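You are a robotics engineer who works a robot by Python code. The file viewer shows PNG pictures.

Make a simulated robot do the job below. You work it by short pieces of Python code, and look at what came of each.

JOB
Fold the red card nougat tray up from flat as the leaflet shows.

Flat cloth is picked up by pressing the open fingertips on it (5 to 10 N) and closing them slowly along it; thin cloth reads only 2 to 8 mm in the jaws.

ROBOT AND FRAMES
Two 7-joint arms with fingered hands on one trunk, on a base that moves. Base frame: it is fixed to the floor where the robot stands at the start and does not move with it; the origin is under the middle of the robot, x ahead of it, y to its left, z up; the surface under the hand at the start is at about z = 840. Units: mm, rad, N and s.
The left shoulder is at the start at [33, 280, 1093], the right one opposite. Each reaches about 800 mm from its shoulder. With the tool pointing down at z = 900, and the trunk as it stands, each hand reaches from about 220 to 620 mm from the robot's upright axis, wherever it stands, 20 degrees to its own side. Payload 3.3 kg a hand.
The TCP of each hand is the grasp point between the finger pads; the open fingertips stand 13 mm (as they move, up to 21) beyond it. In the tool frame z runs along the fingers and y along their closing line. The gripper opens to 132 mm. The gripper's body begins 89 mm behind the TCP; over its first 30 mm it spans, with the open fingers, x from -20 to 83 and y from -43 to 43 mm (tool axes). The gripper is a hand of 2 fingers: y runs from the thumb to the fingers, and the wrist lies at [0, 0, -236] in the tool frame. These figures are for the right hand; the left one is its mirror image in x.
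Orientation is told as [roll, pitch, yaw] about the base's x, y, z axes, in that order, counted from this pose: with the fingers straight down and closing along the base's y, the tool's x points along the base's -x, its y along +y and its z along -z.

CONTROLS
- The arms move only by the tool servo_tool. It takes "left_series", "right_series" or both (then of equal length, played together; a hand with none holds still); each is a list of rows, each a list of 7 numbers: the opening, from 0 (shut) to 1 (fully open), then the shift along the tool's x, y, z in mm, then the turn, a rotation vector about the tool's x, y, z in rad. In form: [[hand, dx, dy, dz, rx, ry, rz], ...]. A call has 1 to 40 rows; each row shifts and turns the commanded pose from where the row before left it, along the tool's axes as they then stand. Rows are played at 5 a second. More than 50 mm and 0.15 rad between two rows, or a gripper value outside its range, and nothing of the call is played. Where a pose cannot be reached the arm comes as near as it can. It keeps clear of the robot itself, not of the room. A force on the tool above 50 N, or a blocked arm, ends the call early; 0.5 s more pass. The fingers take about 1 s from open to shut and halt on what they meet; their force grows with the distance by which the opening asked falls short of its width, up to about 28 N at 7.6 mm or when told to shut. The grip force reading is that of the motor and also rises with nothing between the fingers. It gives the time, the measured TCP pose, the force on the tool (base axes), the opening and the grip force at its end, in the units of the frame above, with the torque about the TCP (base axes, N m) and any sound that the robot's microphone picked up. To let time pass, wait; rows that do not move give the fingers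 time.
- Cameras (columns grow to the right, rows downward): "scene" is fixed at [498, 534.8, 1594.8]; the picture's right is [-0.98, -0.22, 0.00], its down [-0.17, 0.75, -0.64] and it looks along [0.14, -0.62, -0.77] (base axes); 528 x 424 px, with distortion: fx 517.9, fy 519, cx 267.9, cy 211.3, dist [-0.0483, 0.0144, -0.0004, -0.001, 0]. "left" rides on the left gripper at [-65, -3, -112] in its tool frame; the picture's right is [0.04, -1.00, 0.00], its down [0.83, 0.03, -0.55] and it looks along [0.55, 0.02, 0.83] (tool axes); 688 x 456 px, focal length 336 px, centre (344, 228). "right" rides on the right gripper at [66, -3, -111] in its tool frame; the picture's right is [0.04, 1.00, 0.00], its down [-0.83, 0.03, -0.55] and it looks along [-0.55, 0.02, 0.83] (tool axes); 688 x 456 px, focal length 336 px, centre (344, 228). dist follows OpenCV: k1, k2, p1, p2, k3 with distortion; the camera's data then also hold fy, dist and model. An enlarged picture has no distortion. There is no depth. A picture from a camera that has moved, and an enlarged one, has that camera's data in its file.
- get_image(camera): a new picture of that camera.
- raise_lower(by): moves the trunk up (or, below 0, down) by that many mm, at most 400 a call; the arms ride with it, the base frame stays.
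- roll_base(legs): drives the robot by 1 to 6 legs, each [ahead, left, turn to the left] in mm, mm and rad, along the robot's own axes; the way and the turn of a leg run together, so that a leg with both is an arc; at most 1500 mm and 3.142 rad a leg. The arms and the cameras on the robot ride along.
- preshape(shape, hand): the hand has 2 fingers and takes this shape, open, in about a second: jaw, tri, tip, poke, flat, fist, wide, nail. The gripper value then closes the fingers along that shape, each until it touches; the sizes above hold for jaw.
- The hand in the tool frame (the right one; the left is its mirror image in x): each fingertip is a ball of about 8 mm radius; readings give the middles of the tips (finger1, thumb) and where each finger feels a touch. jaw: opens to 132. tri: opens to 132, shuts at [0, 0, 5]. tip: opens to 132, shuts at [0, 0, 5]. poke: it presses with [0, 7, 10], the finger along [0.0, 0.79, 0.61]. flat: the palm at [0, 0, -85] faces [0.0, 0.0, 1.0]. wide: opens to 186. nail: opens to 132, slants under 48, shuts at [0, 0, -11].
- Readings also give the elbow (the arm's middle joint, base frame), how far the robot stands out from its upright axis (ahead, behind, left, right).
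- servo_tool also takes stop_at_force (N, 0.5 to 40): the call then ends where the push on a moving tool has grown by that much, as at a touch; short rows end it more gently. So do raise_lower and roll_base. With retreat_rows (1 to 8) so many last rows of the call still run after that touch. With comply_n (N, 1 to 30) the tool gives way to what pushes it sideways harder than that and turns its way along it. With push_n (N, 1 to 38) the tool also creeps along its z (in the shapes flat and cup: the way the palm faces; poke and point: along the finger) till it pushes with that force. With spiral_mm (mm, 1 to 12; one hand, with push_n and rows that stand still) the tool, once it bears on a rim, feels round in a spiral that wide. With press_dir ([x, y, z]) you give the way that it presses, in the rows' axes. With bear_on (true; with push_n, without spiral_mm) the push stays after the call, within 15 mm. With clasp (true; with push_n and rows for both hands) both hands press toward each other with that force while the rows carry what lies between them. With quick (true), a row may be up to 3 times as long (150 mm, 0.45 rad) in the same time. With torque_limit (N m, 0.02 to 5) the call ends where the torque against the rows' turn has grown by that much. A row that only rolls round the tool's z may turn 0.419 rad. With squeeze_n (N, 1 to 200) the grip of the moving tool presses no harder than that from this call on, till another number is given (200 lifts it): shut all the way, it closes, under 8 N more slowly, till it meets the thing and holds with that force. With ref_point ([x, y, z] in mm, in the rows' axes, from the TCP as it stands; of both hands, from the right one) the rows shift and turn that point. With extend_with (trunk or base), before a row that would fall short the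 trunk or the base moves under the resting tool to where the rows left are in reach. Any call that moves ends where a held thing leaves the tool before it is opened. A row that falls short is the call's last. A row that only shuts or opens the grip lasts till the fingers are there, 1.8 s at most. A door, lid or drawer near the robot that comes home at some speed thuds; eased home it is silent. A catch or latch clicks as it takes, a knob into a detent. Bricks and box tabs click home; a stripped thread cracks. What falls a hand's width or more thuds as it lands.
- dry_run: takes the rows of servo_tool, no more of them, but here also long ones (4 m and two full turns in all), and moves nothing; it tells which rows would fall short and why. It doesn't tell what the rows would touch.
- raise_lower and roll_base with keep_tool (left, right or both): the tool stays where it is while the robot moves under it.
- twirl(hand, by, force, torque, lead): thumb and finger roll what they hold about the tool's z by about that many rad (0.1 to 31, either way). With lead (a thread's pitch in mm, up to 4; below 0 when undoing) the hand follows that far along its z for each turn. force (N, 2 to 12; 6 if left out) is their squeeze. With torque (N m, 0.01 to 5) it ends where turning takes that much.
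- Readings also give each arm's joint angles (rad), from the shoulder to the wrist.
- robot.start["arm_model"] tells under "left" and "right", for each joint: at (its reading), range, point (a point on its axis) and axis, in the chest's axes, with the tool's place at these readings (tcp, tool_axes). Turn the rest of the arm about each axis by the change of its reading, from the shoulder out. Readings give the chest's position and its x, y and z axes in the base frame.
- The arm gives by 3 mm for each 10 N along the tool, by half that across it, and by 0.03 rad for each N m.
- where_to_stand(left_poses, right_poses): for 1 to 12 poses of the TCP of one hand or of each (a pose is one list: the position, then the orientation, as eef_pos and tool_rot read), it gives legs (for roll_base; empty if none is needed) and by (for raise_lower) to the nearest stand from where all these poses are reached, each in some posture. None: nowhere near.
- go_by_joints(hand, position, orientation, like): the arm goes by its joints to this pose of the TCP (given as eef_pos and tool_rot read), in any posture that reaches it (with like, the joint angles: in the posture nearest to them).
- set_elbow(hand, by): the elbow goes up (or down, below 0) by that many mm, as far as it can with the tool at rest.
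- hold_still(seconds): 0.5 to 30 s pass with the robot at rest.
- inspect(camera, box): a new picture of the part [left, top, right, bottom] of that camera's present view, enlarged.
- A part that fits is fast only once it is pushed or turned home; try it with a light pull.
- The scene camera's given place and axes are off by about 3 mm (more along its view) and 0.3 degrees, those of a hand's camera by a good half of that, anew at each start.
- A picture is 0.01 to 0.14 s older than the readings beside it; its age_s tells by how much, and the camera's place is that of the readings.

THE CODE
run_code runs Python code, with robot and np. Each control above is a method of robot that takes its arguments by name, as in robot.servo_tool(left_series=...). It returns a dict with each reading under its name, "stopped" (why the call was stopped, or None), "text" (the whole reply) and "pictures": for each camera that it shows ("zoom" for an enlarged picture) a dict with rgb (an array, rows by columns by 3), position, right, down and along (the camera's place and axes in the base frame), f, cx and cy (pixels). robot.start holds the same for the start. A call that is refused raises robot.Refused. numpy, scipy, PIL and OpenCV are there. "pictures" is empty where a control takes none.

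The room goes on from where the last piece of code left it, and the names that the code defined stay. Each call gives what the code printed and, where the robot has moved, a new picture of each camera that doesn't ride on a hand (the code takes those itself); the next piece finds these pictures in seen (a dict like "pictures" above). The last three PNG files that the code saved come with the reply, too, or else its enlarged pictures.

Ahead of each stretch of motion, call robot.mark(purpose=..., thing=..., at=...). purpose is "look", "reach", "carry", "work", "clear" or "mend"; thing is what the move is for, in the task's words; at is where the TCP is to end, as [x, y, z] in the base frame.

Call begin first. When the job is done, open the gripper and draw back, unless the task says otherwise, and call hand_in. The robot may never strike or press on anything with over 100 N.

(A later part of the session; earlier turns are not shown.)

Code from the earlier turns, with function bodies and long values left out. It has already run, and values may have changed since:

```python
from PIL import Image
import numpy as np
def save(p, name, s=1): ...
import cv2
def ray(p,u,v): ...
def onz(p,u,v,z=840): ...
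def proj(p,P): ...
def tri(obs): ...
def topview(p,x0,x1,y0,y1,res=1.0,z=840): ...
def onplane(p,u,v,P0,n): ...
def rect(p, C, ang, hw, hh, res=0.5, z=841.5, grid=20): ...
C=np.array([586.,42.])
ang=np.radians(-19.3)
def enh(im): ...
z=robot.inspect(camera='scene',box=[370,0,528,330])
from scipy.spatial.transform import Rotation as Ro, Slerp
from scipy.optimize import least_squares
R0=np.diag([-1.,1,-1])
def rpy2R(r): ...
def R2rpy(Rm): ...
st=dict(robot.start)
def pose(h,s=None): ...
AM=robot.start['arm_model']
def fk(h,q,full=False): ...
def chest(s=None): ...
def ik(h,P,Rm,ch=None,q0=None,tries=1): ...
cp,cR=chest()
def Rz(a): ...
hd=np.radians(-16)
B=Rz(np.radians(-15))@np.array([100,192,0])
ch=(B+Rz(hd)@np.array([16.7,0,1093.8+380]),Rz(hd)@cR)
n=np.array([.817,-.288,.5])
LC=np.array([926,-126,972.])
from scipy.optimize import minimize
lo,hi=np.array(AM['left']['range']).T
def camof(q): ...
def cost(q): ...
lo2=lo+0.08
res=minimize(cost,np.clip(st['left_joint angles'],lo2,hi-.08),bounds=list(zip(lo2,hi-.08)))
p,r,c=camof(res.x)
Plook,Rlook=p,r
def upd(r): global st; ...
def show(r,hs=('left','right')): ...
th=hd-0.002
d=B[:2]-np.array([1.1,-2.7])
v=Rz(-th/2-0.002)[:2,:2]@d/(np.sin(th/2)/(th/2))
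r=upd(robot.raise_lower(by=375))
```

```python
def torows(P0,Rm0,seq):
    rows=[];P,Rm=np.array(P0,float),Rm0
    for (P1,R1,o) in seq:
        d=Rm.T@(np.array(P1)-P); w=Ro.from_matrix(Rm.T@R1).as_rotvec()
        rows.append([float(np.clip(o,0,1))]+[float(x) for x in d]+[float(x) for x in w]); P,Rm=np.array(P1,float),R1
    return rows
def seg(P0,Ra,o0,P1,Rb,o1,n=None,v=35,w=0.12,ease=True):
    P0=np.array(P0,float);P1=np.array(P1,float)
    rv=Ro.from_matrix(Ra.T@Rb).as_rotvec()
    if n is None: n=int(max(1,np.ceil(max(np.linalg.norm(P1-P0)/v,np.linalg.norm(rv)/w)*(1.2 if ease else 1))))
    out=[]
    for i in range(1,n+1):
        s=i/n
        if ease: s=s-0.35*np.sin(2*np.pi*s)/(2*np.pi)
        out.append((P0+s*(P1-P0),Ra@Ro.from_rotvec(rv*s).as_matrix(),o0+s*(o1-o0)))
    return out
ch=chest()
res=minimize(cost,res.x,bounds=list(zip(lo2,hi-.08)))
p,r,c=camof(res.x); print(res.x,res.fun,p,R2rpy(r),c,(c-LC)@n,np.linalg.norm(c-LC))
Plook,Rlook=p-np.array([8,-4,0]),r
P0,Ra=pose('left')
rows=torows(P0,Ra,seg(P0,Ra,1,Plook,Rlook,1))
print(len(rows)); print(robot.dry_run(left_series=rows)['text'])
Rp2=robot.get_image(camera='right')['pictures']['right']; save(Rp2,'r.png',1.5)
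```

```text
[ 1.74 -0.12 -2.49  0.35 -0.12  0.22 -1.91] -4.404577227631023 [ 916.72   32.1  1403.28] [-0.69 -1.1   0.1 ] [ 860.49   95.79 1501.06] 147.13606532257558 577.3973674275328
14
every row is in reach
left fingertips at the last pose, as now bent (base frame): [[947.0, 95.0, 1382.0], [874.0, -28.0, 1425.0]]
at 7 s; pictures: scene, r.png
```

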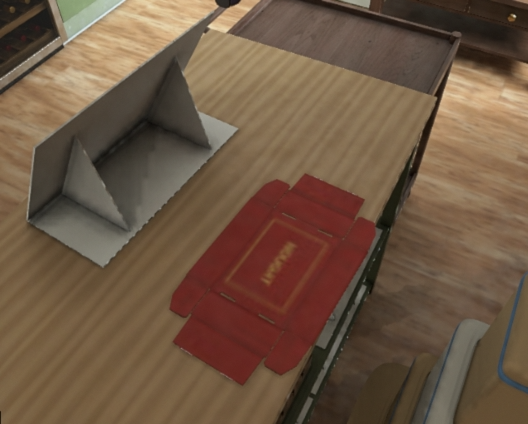

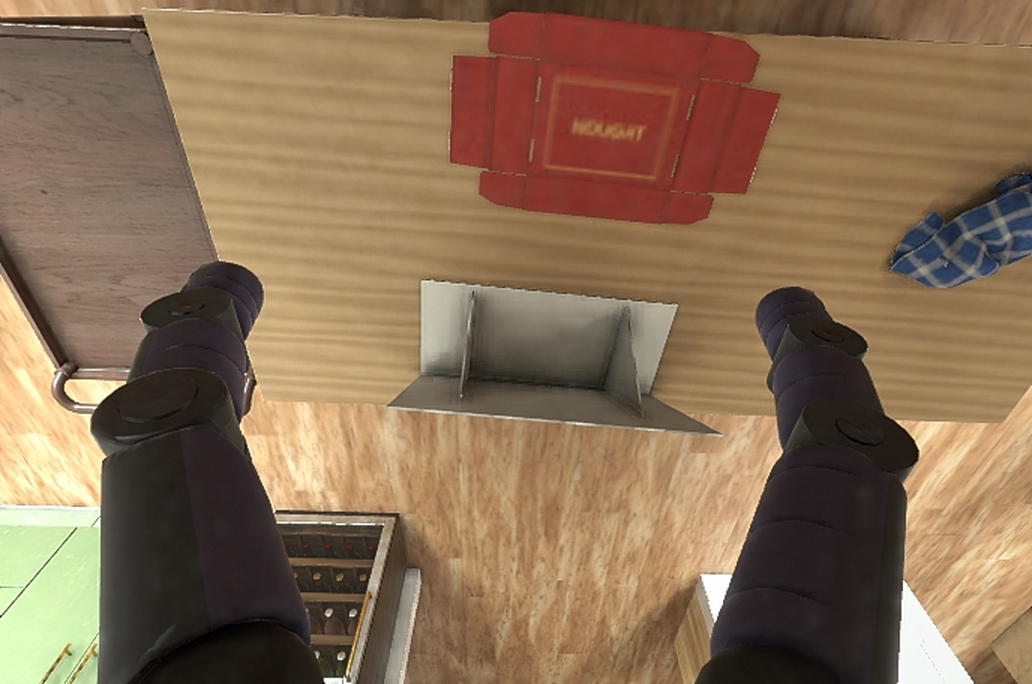

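```python
robot.mark(purpose='look',thing='leaflet',at=[float(x) for x in Plook])
r=upd(robot.servo_tool(left_series=rows)); show(r); print(r['pictures'].keys())
Lp2=robot.get_image(camera='left')['pictures']['left']; save(Lp2,'l.png',1.5)
BL=np.array([1067.2,46.3,845.4]); TL=np.array([925.2,96.4,1102.]); al=np.array([.3332,.9429,0])
cs=np.array([BL,TL,TL-420*al,BL-420*al]); uv=proj(Lp2,cs); print(uv)
box=[int(uv[:,0].min()-15),int(uv[:,1].min()-10),int(uv[:,0].max()+15),int(uv[:,1].max()+10)]
zl=robot.inspect(camera='left',box=box)['pictures']['zoom']; save(zl,'z1.png',1.5)
```

```text
t 10.7 stopped: None
left [ 910.9   34.9 1403.6] [-0.7  -1.1   0.11] F [-0.3 -0.1  0. ] open 132.0 g 0.2
right [ 488.7  -61.2 1459.3] [-0.    0.   -0.28] F [-0.6 -1.4  0.1] open 131.8 g 0.1
dict_keys([])
[[220.21 329.37]
 [211.63 394.26]
 [528.25 340.3 ]
 [418.   306.92]]
at 11 s; pictures: scene, l.png, z1.png
```

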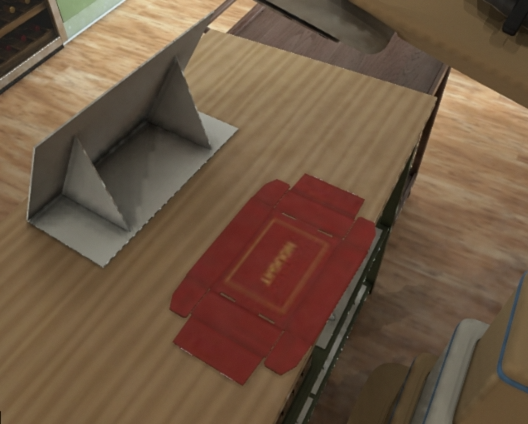

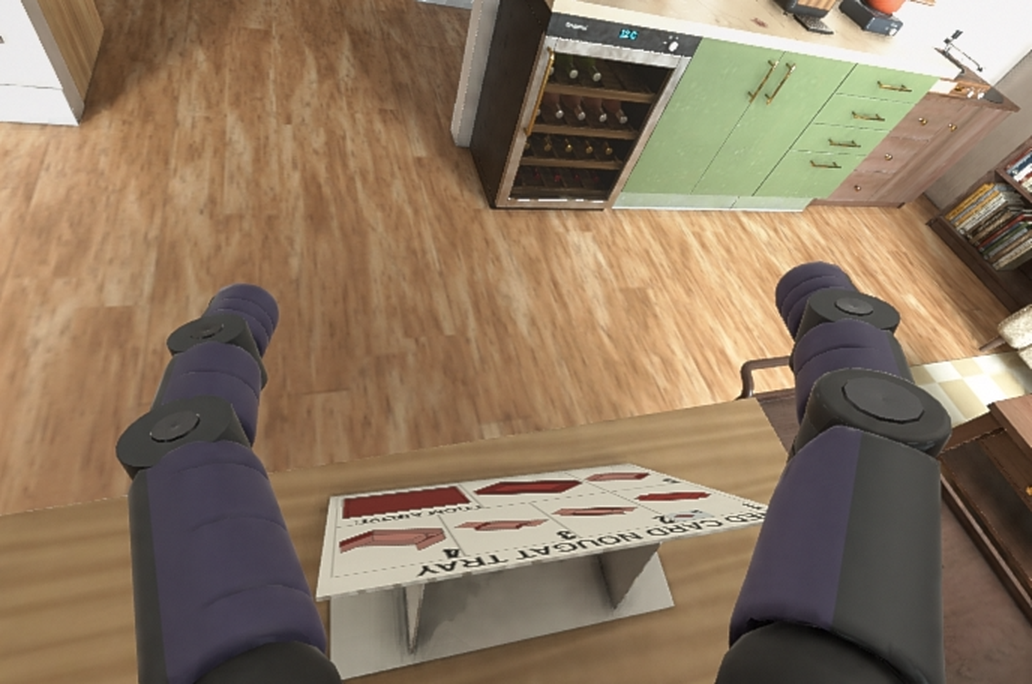

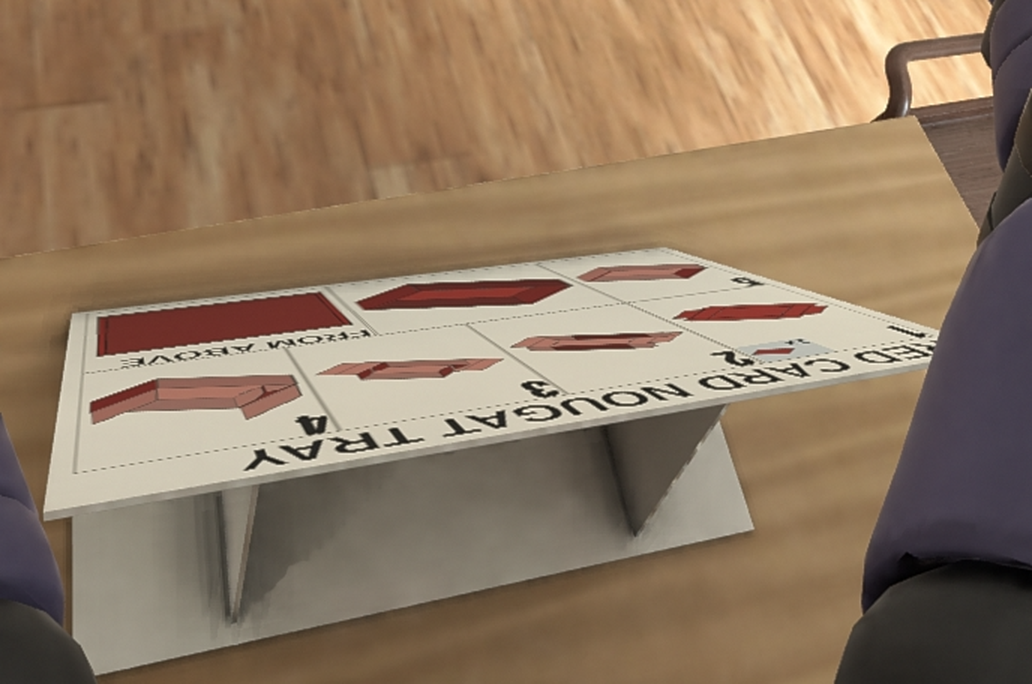

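```python
tiles=[]
for bx in [(205,320,320,396),(290,310,405,386),(370,300,485,376),(420,295,535,371)]:
    tiles.append(robot.inspect(camera='left',box=list(bx))['pictures']['zoom'])
W,H=1400,990
us,vs=np.meshgrid(np.linspace(-0.02,1.03,W),np.linspace(-0.03,1.03,H))
TR=TL-420*al
P=TR+us.reshape(-1,1)*(TL-TR)+vs.reshape(-1,1)*(BL-TL)
acc=np.zeros((H,W,3));wt=np.zeros((H,W,1))+1e-6
for t in tiles:
    uv=proj(t,P).reshape(H,W,2).astype(np.float32)
    im=cv2.remap(np.asarray(t['rgb']).astype(np.uint8),uv[...,0],uv[...,1],cv2.INTER_CUBIC)
    m=((uv[...,0]>2)&(uv[...,0]<685)&(uv[...,1]>2)&(uv[...,1]<453))[...,None]
    acc+=im*m;wt+=m
Image.fromarray((acc/wt).astype(np.uint8)).save('leaf.png')
```

```text
at 11 s; pictures: leaf.png
```

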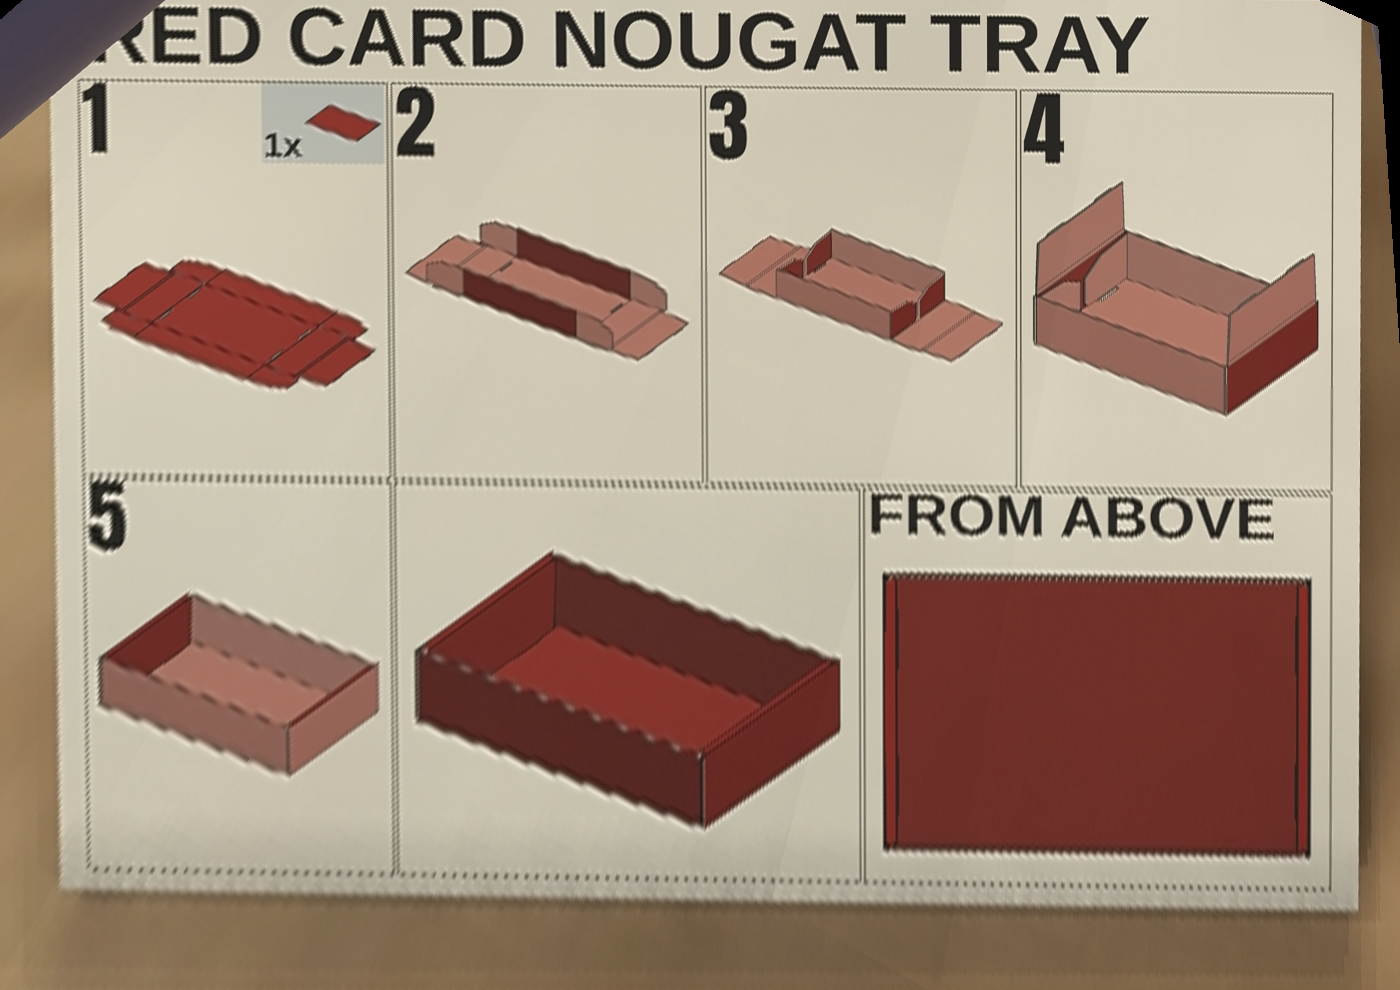

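```python
def zoom_at(cam,P,w=None,full=None):
    full=full or robot.get_image(camera=cam)['pictures'][cam]
    u,v=proj(full,P)[0]; Hh,Ww=full['rgb'].shape[:2]
    w=w or Ww/6; h=w*Hh/Ww
    l=float(np.clip(u-w/2,0,Ww-w)); t=float(np.clip(v-h/2,0,Hh-h))
    return robot.inspect(camera=cam,box=[l,t,l+w,t+h])['pictures']['zoom']
def W_(u,v,z=0,C_=None,a_=None):
    C_=C if C_ is None else C_; a_=ang if a_ is None else a_
    return np.array([C_[0]+u*np.cos(a_)-v*np.sin(a_),C_[1]+u*np.sin(a_)+v*np.cos(a_),ZT+z])
ZT=840.
Sf=robot.get_image(camera='scene')['pictures']['scene']
ims=[zoom_at('scene',W_(u,v),full=Sf) for u,v in [(80,170),(-70,170),(90,-170),(-90,-170)]]
big=np.vstack([np.hstack([ims[0]['rgb'],ims[1]['rgb']]),np.hstack([ims[2]['rgb'],ims[3]['rgb']])])
Image.fromarray(big.astype(np.uint8)).resize((1500,1200),Image.LANCZOS).save('z1.png')
```

```text
at 11 s; pictures: z1.png
```

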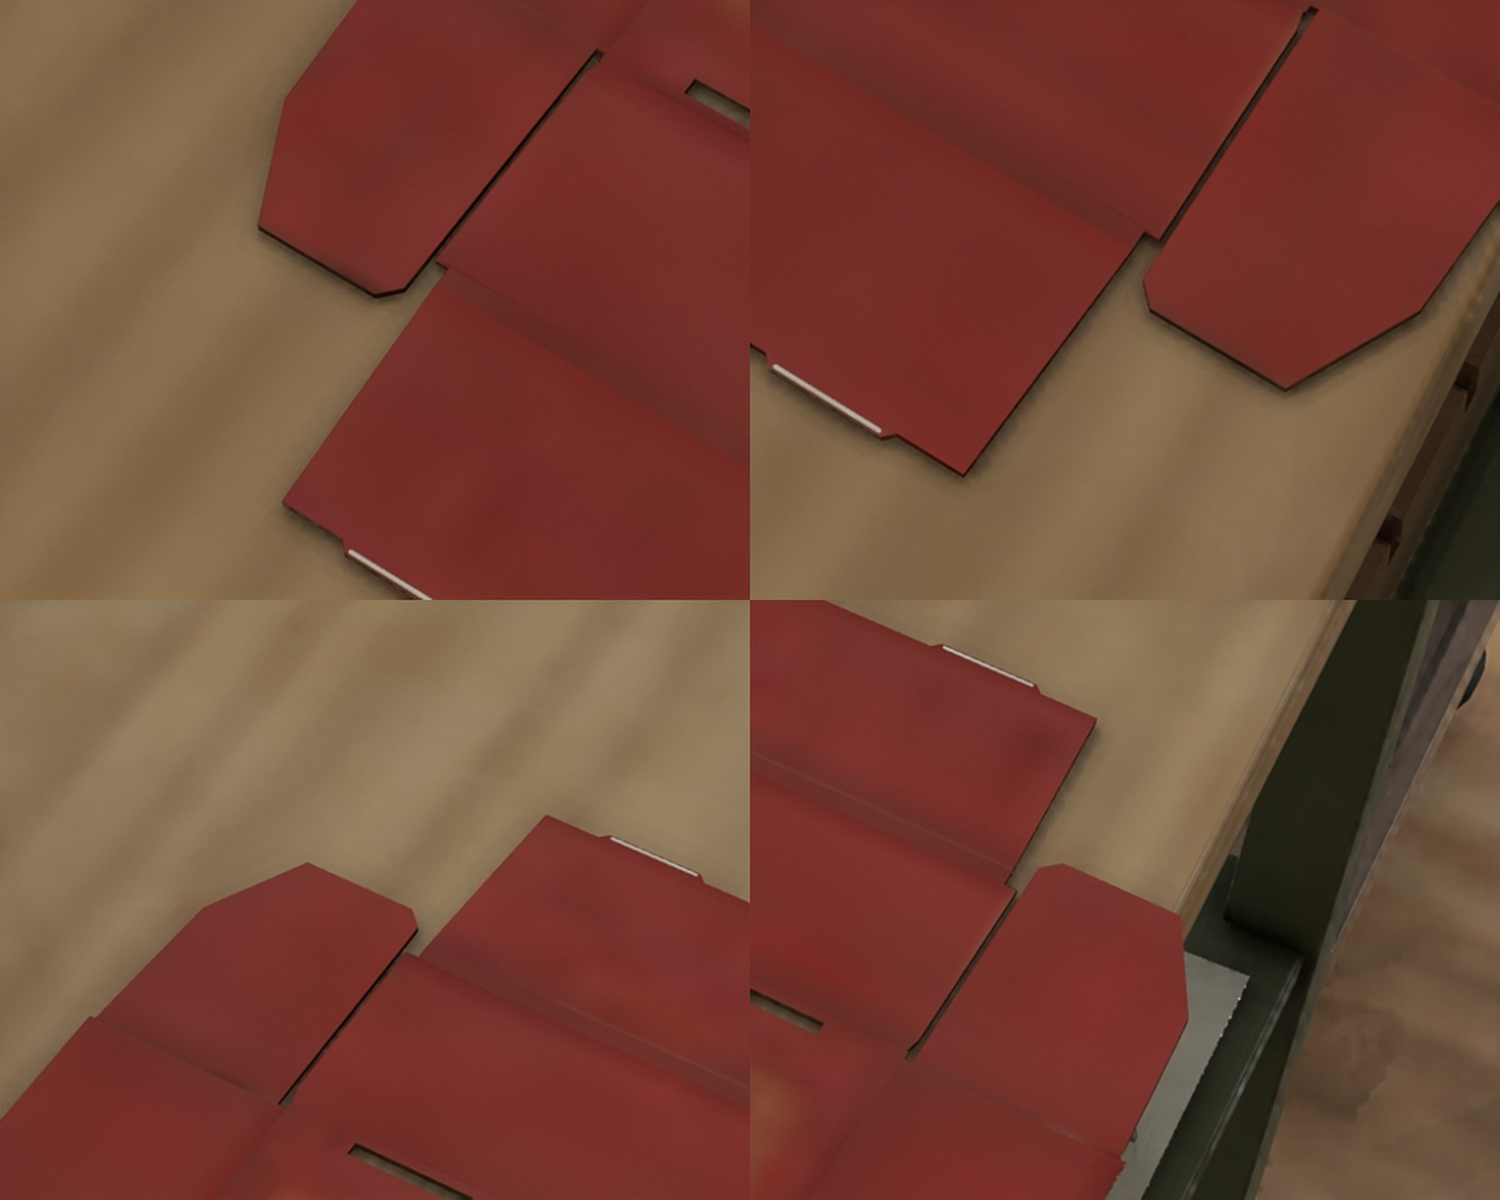

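```python
def mosaic(cam,C_,a_,hw,hh,res=0.25,z=841.5,step=(90,110)):
    full=robot.get_image(camera=cam)['pictures'][cam]
    u=np.array([np.cos(a_),np.sin(a_),0]); v=np.array([-np.sin(a_),np.cos(a_),0])
    us=np.arange(hh,-hh,-res); vs=np.arange(hw,-hw,-res)
    U,V=np.meshgrid(us,vs,indexing='ij')
    P=np.array([C_[0],C_[1],z])+U.reshape(-1,1)*u+V.reshape(-1,1)*v
    acc=np.zeros(U.shape+(3,));wt=np.zeros(U.shape+(1,))+1e-6
    for uu in np.linspace(-hh+40,hh-40,3):
        for vv in np.linspace(-hw+45,hw-45,5):
            t=zoom_at(cam,np.array([C_[0],C_[1],z])+uu*u+vv*v,full=full)
            uv=proj(t,P).reshape(U.shape+(2,)).astype(np.float32); Hh,Ww=t['rgb'].shape[:2]
            im=cv2.remap(np.asarray(t['rgb']).astype(np.uint8),uv[...,0],uv[...,1],cv2.INTER_LINEAR)
            m=((uv[...,0]>2)&(uv[...,0]<Ww-3)&(uv[...,1]>2)&(uv[...,1]<Hh-3))[...,None]
            acc+=im*m;wt+=m
    return (acc/wt).astype(np.uint8),us,vs,full
m1,us,vs,f1=mosaic('scene',C,ang,230,135); m2,_,_,f2=mosaic('right',C,ang,230,135)
def redm(m):
    m=m.astype(float); return (m[...,0]>1.9*m[...,1])&(m[...,0]>70)
k1,k2=redm(m1),redm(m2)
Image.fromarray(np.dstack([k1*255,k2*255,k2*255]).astype(np.uint8)).save('t1.png'); Image.fromarray(m2).save('t2.png')
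def edges_v(k,u0):
    i=np.argmin(abs(us-u0)); row=k[i-4:i+5].mean(0)>0.5; j=np.nonzero(np.diff(row.astype(int)))[0]; return vs[j]-0.125
def edges_u(k,v0):
    i=np.argmin(abs(vs-v0)); row=k[:,i-4:i+5].mean(1)>0.5; j=np.nonzero(np.diff(row.astype(int)))[0]; return us[j]-0.125
for u0 in (95,58,40,0,-40,-58,-90):
    print('u',u0); 
    for k in (k1,k2):
        e=edges_v(k,u0); print('   ',e[abs(e)>95])
for v0 in (205,140,90,0,-90,-140,-205):
    print('v',v0)
    for k in (k1,k2):
        e=edges_u(k,v0); print('   ',e[abs(e)>62])
print(f2['position'])
```

```text
u 95
    [ 169.88 -170.88]
    [ 172.88 -168.38]
u 58
    [ 212.88 -213.62]
    [ 216.12 -211.12]
u 40
    [ 213.12  102.62   98.88 -100.12 -103.88 -214.38]
    [ 216.62  105.62  101.88  -97.12 -101.12 -211.88]
u 0
    [ 212.62 -213.88]
    [ 216.12 -211.12]
u -40
    [ 213.12  102.62   98.88 -100.12 -103.88 -214.62]
    [ 216.88  105.88  102.12  -96.88 -100.88 -211.62]
u -58
    [ 212.62 -213.88]
    [ 216.38 -210.88]
u -90
    [ 169.12 -171.12]
    [ 173.38 -167.88]
v 205
    [ 68.88 -63.88]
    [ 66.62 -66.62]
v 140
    [ 121.88   76.12   75.12  -69.62  -70.88 -116.62]
    [ 119.38   73.38   72.38  -72.38  -73.38 -119.62]
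v 90
    [ 125.88 -120.62]
    [ 122.88 -123.62]
v 0
    [ 126.12   62.62 -120.38]
    [ 122.62 -123.62]
v -90
    [ 126.12 -120.12]
    [ 122.38 -124.12]
v -140
    [ 122.12   76.62   75.12  -68.62  -70.38 -116.38]
    [ 118.12   72.38   71.38  -72.62  -74.38 -120.12]
v -205
    [ 69.38 -63.38]
    [ 64.88 -67.38]
[ 425.2  -44.6 1570.7]
at 11 s; pictures: t1.png, t2.png
```

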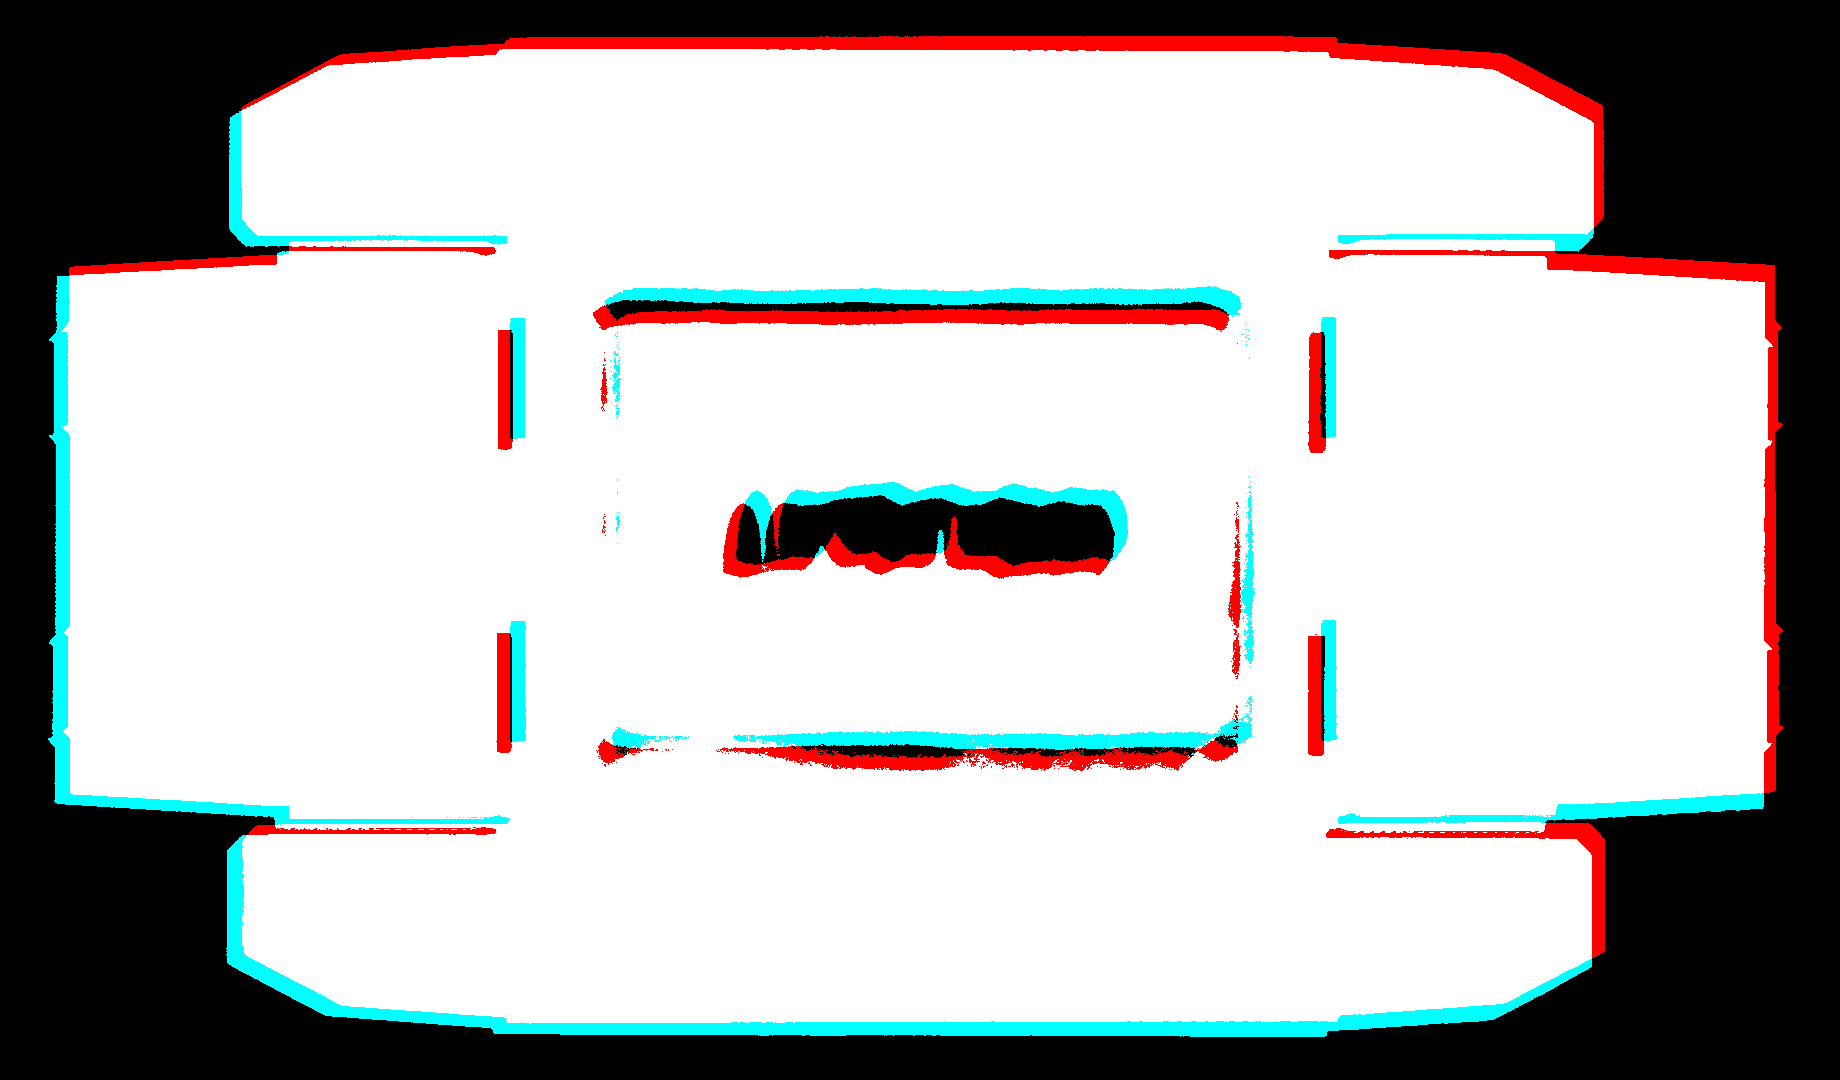

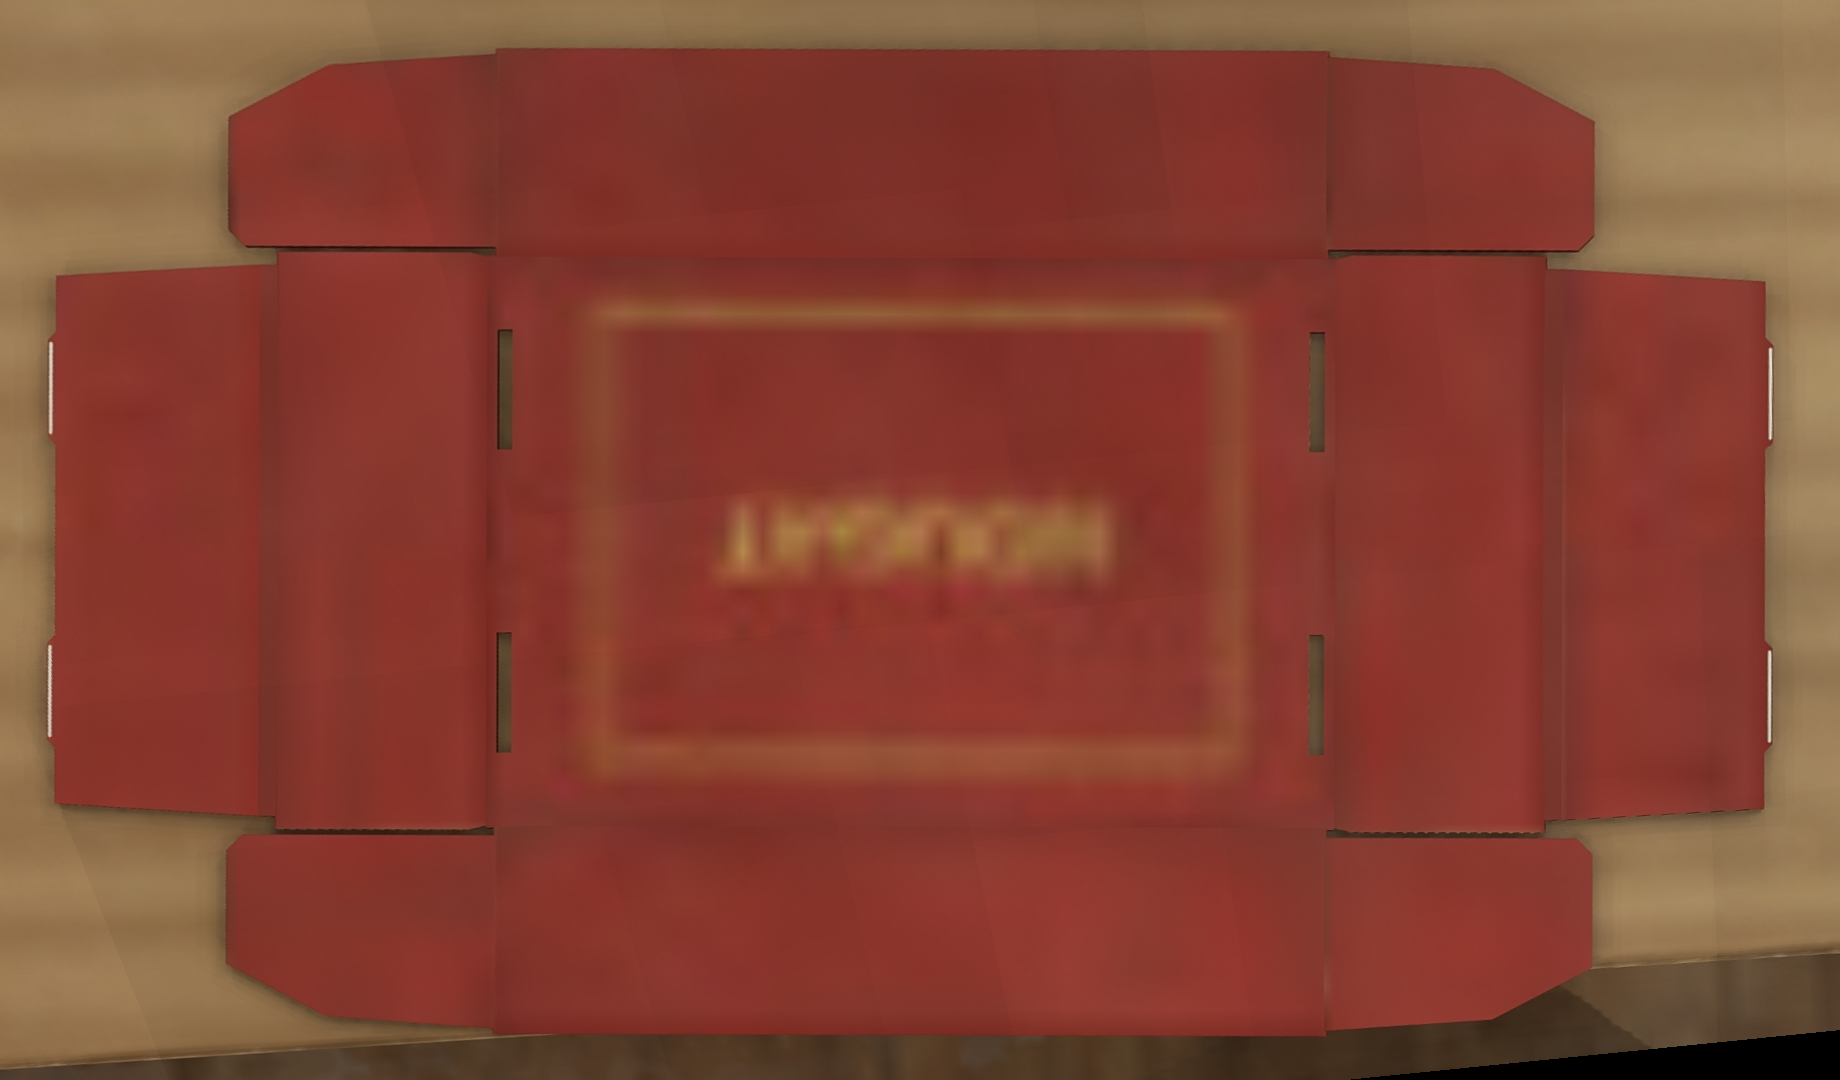

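```python
ang=np.radians(-19.4); C=W_(0.5,1.5,0,np.array([586.,42.]),np.radians(-19.3))[:2]; print(C)
def OR(yaw=90,tu=0,tv=0,a_=None):
    # yaw (deg) relative to the tray; wrist leans toward +u by tu and toward +v by tv (deg)
    a_=ang if a_ is None else a_
    return Rz(a_)@Ro.from_rotvec([-np.radians(tv),0,0]).as_matrix()@Ro.from_rotvec([0,np.radians(tu),0]).as_matrix()@Rz(np.radians(yaw))@R0
def pl(P,Rm): return [float(x) for x in P]+[float(x) for x in R2rpy(Rm)]
hold=pl(W_(0,45,14),OR(90,0,20))
for name,rp in [('near',[pl(W_(-105,-70,0),OR(90,-10,0))]),('far0',[pl(W_(104,-85,0),OR(90,0,0))]),('far5',[pl(W_(104,-85,0),OR(90,5,0))]),('far15',[pl(W_(104,-85,0),OR(90,15,0))]),('far25',[pl(W_(104,-85,0),OR(90,25,0))]),('end',[pl(W_(0,-195,0),OR(0,0,-10))])]:
    r=robot.where_to_stand(left_poses=[hold],right_poses=rp); print(name,r['text'])
```

```text
[586.97  43.25]
near legs: []
by: -400.0
far0 legs: [[0.0, 75.0, 0.0]]
by: -400.0
far5 legs: [[0.0, -75.0, 0.0], [0.0, 0.0, 0.262]]
by: -400.0
far15 legs: None
by: None
far25 legs: None
by: None
end legs: []
by: -400.0
at 11 s; pictures: scene
```

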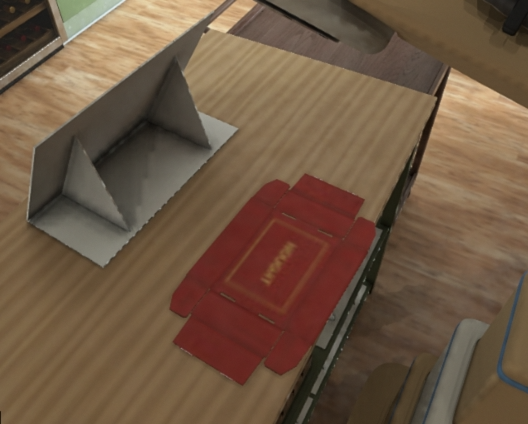

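```python
chw=(np.array([164.4,159.6,1094.]),np.array([[0.9595,-0.2738,-0.0669],[0.2744,0.9616,-0.0001],[0.0644,-0.0183,0.9978]]).T)
qR0=robot.start['right_joint angles']; qL0=robot.start['left_joint angles']
def chk(h,P,Rm,ch=chw,q0=None):
    q0=np.array(q0 if q0 is not None else (qR0 if h=='right' else qL0),float)
    q,e=ik(h,P,Rm,ch,q0,tries=4)
    w=P+Rm@np.array([0,0,-236.]); sh=ch[0]+ch[1]@np.array([16,-280 if h=='right' else 280,0.8])
    p,r,pts=fk(h,q,True)
    return 'err %.1f'%e,q,'wrist-shoulder %.0f'%np.linalg.norm(w-sh),'elbow',np.round(ch[0]+ch[1]@pts[3])
for nm,P,Rm in [('near',W_(-105,-70,0),OR(90,-10,0)),('far0',W_(104,-85,0),OR(90,0,0)),('far5',W_(104,-85,0),OR(90,5,0)),('far5,-10',W_(104,-85,0),OR(90,5,-10)),('far15',W_(104,-85,0),OR(90,15,0)),('end',W_(0,-195,0),OR(0,0,-10))]:
    print(nm,*chk('right',P,Rm))
print('hold',*chk('left',W_(0,45,14),OR(90,0,20)))
for q4 in (0.035,0.2,0.4,0.6,0.8):
    q=np.array(qR0);q[3]=q4; p,r,pts=fk('right',q,True); print(q4,np.linalg.norm(pts[5]-pts[1]),np.linalg.norm(p+r@np.array([0,0,-236])-pts[1]))
```

```text
near err 0.0 [ 2.27 -0.1  -2.09  1.95 -0.9   0.24  0.5 ] wrist-shoulder 353 elbow [ 347. -128. 1254.]
far0 err 0.0 [ 1.48 -0.3   0.    0.24 -0.48 -1.67 -2.31] wrist-shoulder 556 elbow [ 395. -109. 1079.]
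far5 err 30.1 [ 1.88 -0.3  -2.57  0.55 -0.95  1.03 -0.4 ] wrist-shoulder 575 elbow [ 391.  -92. 1137.]
far5,-10 err 14.6 [ 1.85 -0.23 -2.57  0.51 -0.79  1.12 -0.35] wrist-shoulder 560 elbow [ 393. -114. 1130.]
far15 err 32.3 [ 1.5  -0.32  0.05  0.2  -0.   -1.76 -2.76] wrist-shoulder 612 elbow [ 395. -104. 1084.]
end err 0.0 [ 2.08  0.42 -2.14  1.62 -0.99  0.44  1.29] wrist-shoulder 411 elbow [ 322. -278. 1198.]
hold err 0.0 [ 1.85  0.17 -1.76  1.28 -1.16  0.41 -0.43] wrist-shoulder 456 elbow [ 538.  368. 1151.]
0.035 502.5853735061252 502.65903301832566
0.2 504.88696248389147 504.92997225986824
0.4 503.29322521698134 503.29918049265416
0.6 496.91505237395455 496.88446395245984
0.8 485.825762645211 485.7595852419791
at 11 s; pictures: none, as the robot has not moved
```

```python
def pad(a,b):
    n=max(len(a),len(b)); return a+[a[-1]]*(n-len(a)),b+[b[-1]]*(n-len(b))
up=np.array([0,0,400.])
PL,RL=W_(0,65,90),OR(90,0,20); PR,RR=W_(-110,-80,110),OR(90,-10,0)
P0,Ra=pose('left'); P1,Rb=pose('right')
sl=seg(P0,Ra,1,PL+up,RL,30/132,n=20); sr=seg(P1,Rb,1,PR+up,RR,1,n=20)
rl,rr=torows(P0,Ra,sl),torows(P1,Rb,sr)
print(np.abs(np.array(rl)).max(0),np.abs(np.array(rr)).max(0))
d=robot.dry_run(left_series=rl,right_series=rr); print(d['text'])
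if 'every row is in reach' in d['text']:
    robot.mark(purpose='reach',thing='floor of the red card tray',at=[float(x) for x in PL])
    r=upd(robot.servo_tool(left_series=rl,right_series=rr)); show(r)
    r=upd(robot.raise_lower(by=-400)); print(r['text'])
```

```text
[ 0.97 15.86 15.95 11.13  0.06  0.06  0.11] [1.   1.76 5.52 6.95 0.01 0.01 0.1 ]
every row is in reach
left fingertips at the last pose, as now bent (base frame): [[534.0, 130.0, 1326.0], [675.0, 81.0, 1326.0]]
right fingertips at the last pose, as now bent (base frame): [[387.0, 27.0, 1331.0], [524.0, -21.0, 1357.0]]
t 15.9 stopped: None
left [ 604.3  107.4 1331.6] [-0.01  0.35  1.23] F [ 1.   0.3 -0.1] open 28.8 g 0.0
right [ 455.9    2.1 1349.3] [-0.17  0.    1.23] F [-0.4  0.4 -0.5] open 131.8 g 0.0
clock: 21.2
left_eef_pos: [603.2, 106.3, 931.7]
left_tool_rot: [-0.005, 0.347, 1.23]
left_contact_force: [-0.4, 0.3, 1.0]
left_ft_torque: [0.03, 0.0, 0.0]
left_opening: 30.7
left_grip_force: 0.0
left_shape: jaw
left_fingertips: [[0.2, 23.5, 5.1], [0.3, -22.9, 4.8]]
left_joint angles: [2.051, 0.213, -1.634, 1.26, -1.391, 0.543, -0.48]
left_elbow: [525.1, 382.6, 1181.9]
right_eef_pos: [453.3, 2.6, 950.6]
right_tool_rot: [-0.173, 0.004, 1.231]
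right_contact_force: [0.4, 0.3, 0.9]
right_ft_torque: [0.0, -0.01, 0.0]
right_opening: 131.8
right_grip_force: 0.1
right_shape: jaw
right_fingertips: [[0.1, 73.8, 4.7], [-0.3, -74.6, 5.8]]
right_joint angles: [2.349, 0.079, -1.6, 1.88, -1.426, 0.504, 0.316]
right_elbow: [321.4, -171.0, 1256.8]
trunk travel left (down, up): [-350.0, 411.0]
robot x, y, heading: [146.7, 163.3, -0.273]
stands out: [521.0, 293.0, 379.0, 341.0]
chest position: [165.9, 158.1, 1067.8]
chest axes: [[0.9585, -0.2736, -0.0803], [0.2744, 0.9616, -0.0003], [0.0773, -0.0217, 0.9968]]
at 21 s; pictures: scene
```

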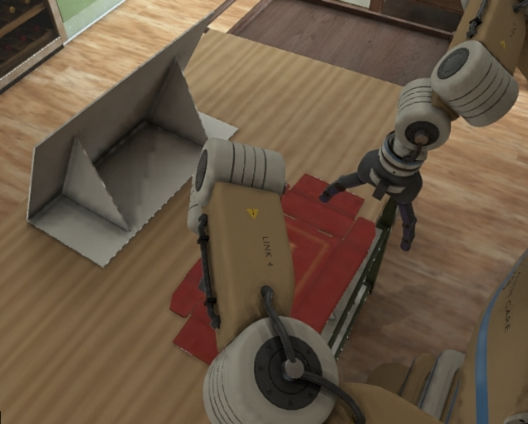

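```python
robot.mark(purpose='reach',thing='near long wall',at=[float(x) for x in W_(-110,-80,0)])
r=upd(robot.preshape(shape='nail',hand='right')); print(r['right_fingertips'],r['right_opening'])
Rp=robot.get_image(camera='right')['pictures']['right']; save(Rp,'r.png',1.5)
Lp=robot.get_image(camera='left')['pictures']['left']; save(Lp,'l.png',1.5)
P,Rm=pose('right')
z=zoom_at('scene',P+Rm@np.array([0,0,-20]),w=130); save(z,'z1.png',2)
```

```text
[[0.1, 73.8, 4.7], [-0.3, -74.6, 5.8]] 131.8
at 22 s; pictures: scene, r.png, l.png, z1.png
```

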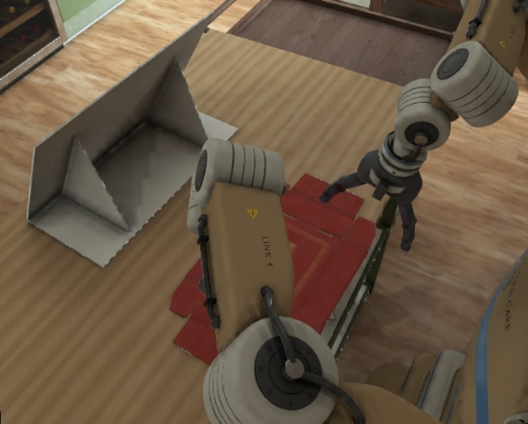

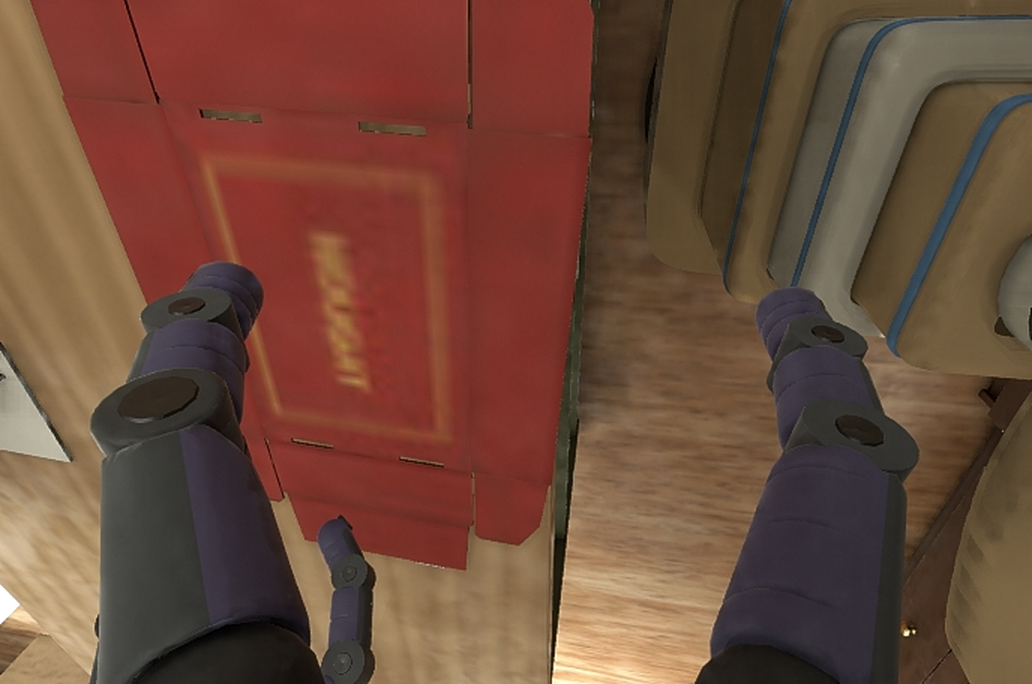

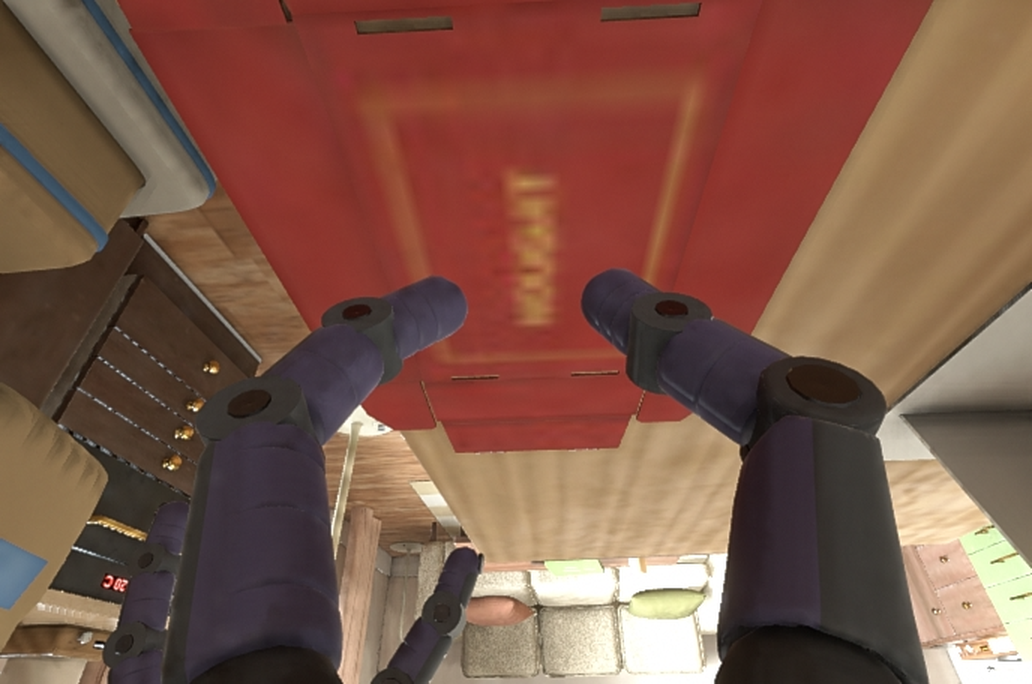

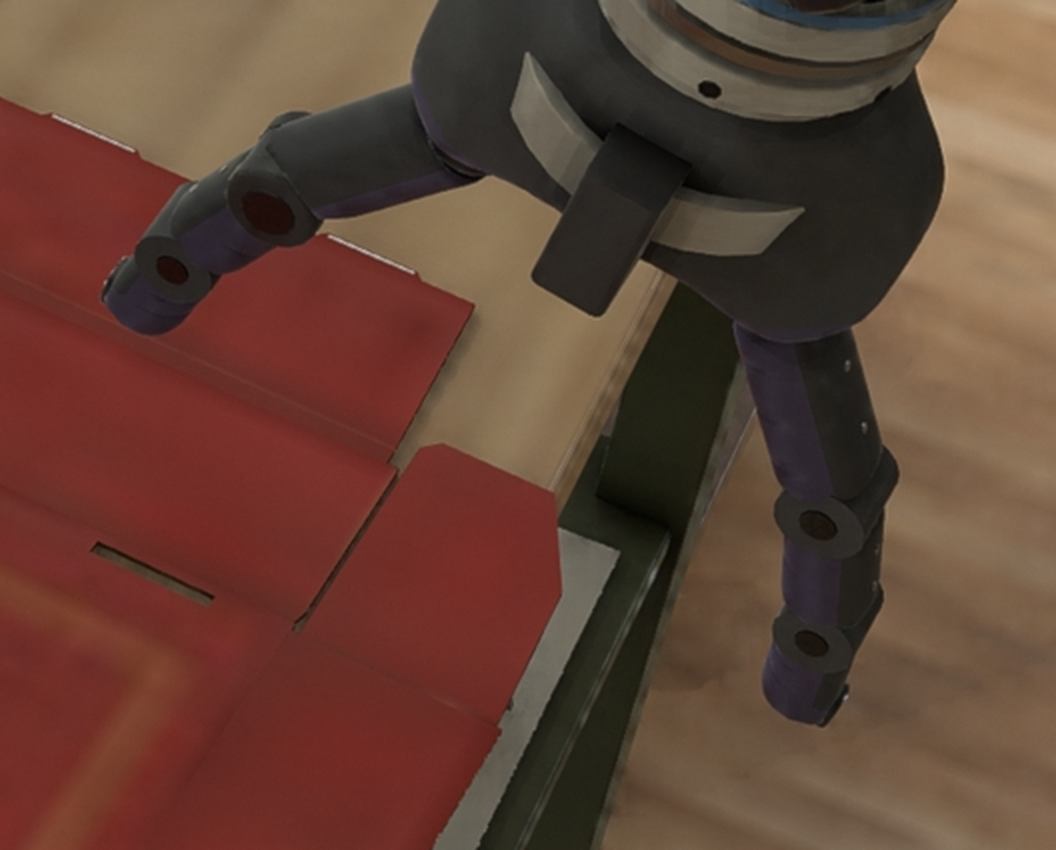

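```python
def move(l=None,r=None,dry=True,**kw):
    a={}
    if l is not None and r is not None: l,r=pad(l,r)
    if l is not None: a['left_series']=torows(*pose('left'),l)
    if r is not None: a['right_series']=torows(*pose('right'),r)
    if dry:
        d=robot.dry_run(**a)
        if 'every row is in reach' not in d['text']:
            print('DRY:',d['text']); return None
    res=upd(robot.servo_tool(**a,**kw)); 
    return res
def mk(purpose,thing,P): robot.mark(purpose=purpose,thing=thing,at=[float(x) for x in P])
def pics(names=('left','right'),s=1.5):
    out={}
    for n_ in names:
        out[n_]=robot.get_image(camera=n_)['pictures'][n_]; save(out[n_],n_[0]+'.png',s)
    return out
PL=W_(0,45,18); PR=W_(-112,-75,30)
mk('reach','floor of the red card tray',PL)
r=move(l=seg(*pose('left'),30/132,PL,RL,30/132,n=6),r=seg(*pose('right'),1,PR,RR,44/132,n=6)); show(r)
Rm=pose('left')[1]
mk('work','floor of the red card tray',W_(0,45,13))
r=upd(robot.servo_tool(left_series=[[30/132,0,0,0,0,0,0]]*5,push_n=12,bear_on=True,press_dir=[float(x) for x in Rm.T@np.array([0,0,-1.])])); print(r['text'])
pp=pics()
P,Rm=pose('right')
z=zoom_at('left',P+Rm@np.array([0,0,-15]),w=140); save(z,'z1.png',1.7)
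```

```text
t 24.5 stopped: None
left [602.7  87.1 857.3] [0.01 0.35 1.23] F [0.7 0.1 0.1] open 30.7 g 0.0
right [457.6  11.  868. ] [-0.17 -0.01  1.23] F [ 0.6  0.6 -0.1] open 47.2 g 0.1
clock: 26.0
left_eef_pos: [603.7, 85.5, 855.3]
left_tool_rot: [0.0, 0.353, 1.23]
left_contact_force: [-1.3, 1.0, 9.9]
left_mean force: [0.95, 0.31, 9.38]
left_still pressing with: 12
left_ft_torque: [-0.03, -0.11, -0.02]
left_opening: 28.4
left_grip_force: 0.0
left_shape: jaw
left_fingertips: [[-0.5, 17.6, 3.9], [-0.3, -20.2, 3.5]]
left_touch: [[-5.5, 16.7, 13.3], [-5.6, -21.9, 12.7]]
left_joint angles: [1.953, 0.185, -1.792, 1.321, -1.141, 0.483, -0.379]
left_elbow: [534.3, 373.8, 1148.8]
right_eef_pos: [456.2, 10.3, 868.4]
right_tool_rot: [-0.176, -0.006, 1.229]
right_contact_force: [1.1, -0.1, -0.6]
right_mean force: [-0.21, -0.06, -0.23]
right_ft_torque: [0.01, 0.0, -0.01]
right_opening: 42.3
right_grip_force: 0.1
right_shape: nail
right_fingertips: [[-0.2, 30.3, -10.8], [-0.3, -30.8, -11.6]]
right_joint angles: [2.262, 0.021, -1.796, 1.983, -1.204, 0.316, 0.461]
right_elbow: [343.8, -162.0, 1232.3]
left joints allow a turn about the tool's z of: [3.142, -3.491]
trunk travel left (down, up): [-350.0, 411.0]
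robot x, y, heading: [146.7, 163.3, -0.273]
stands out: [525.0, 293.0, 375.0, 337.0]
chest position: [165.4, 159.3, 1067.9]
chest axes: [[0.9585, -0.2736, -0.0799], [0.2744, 0.9616, -0.0004], [0.0769, -0.0216, 0.9968]]
at 26 s; pictures: scene, l.png, r.png, z1.png
```

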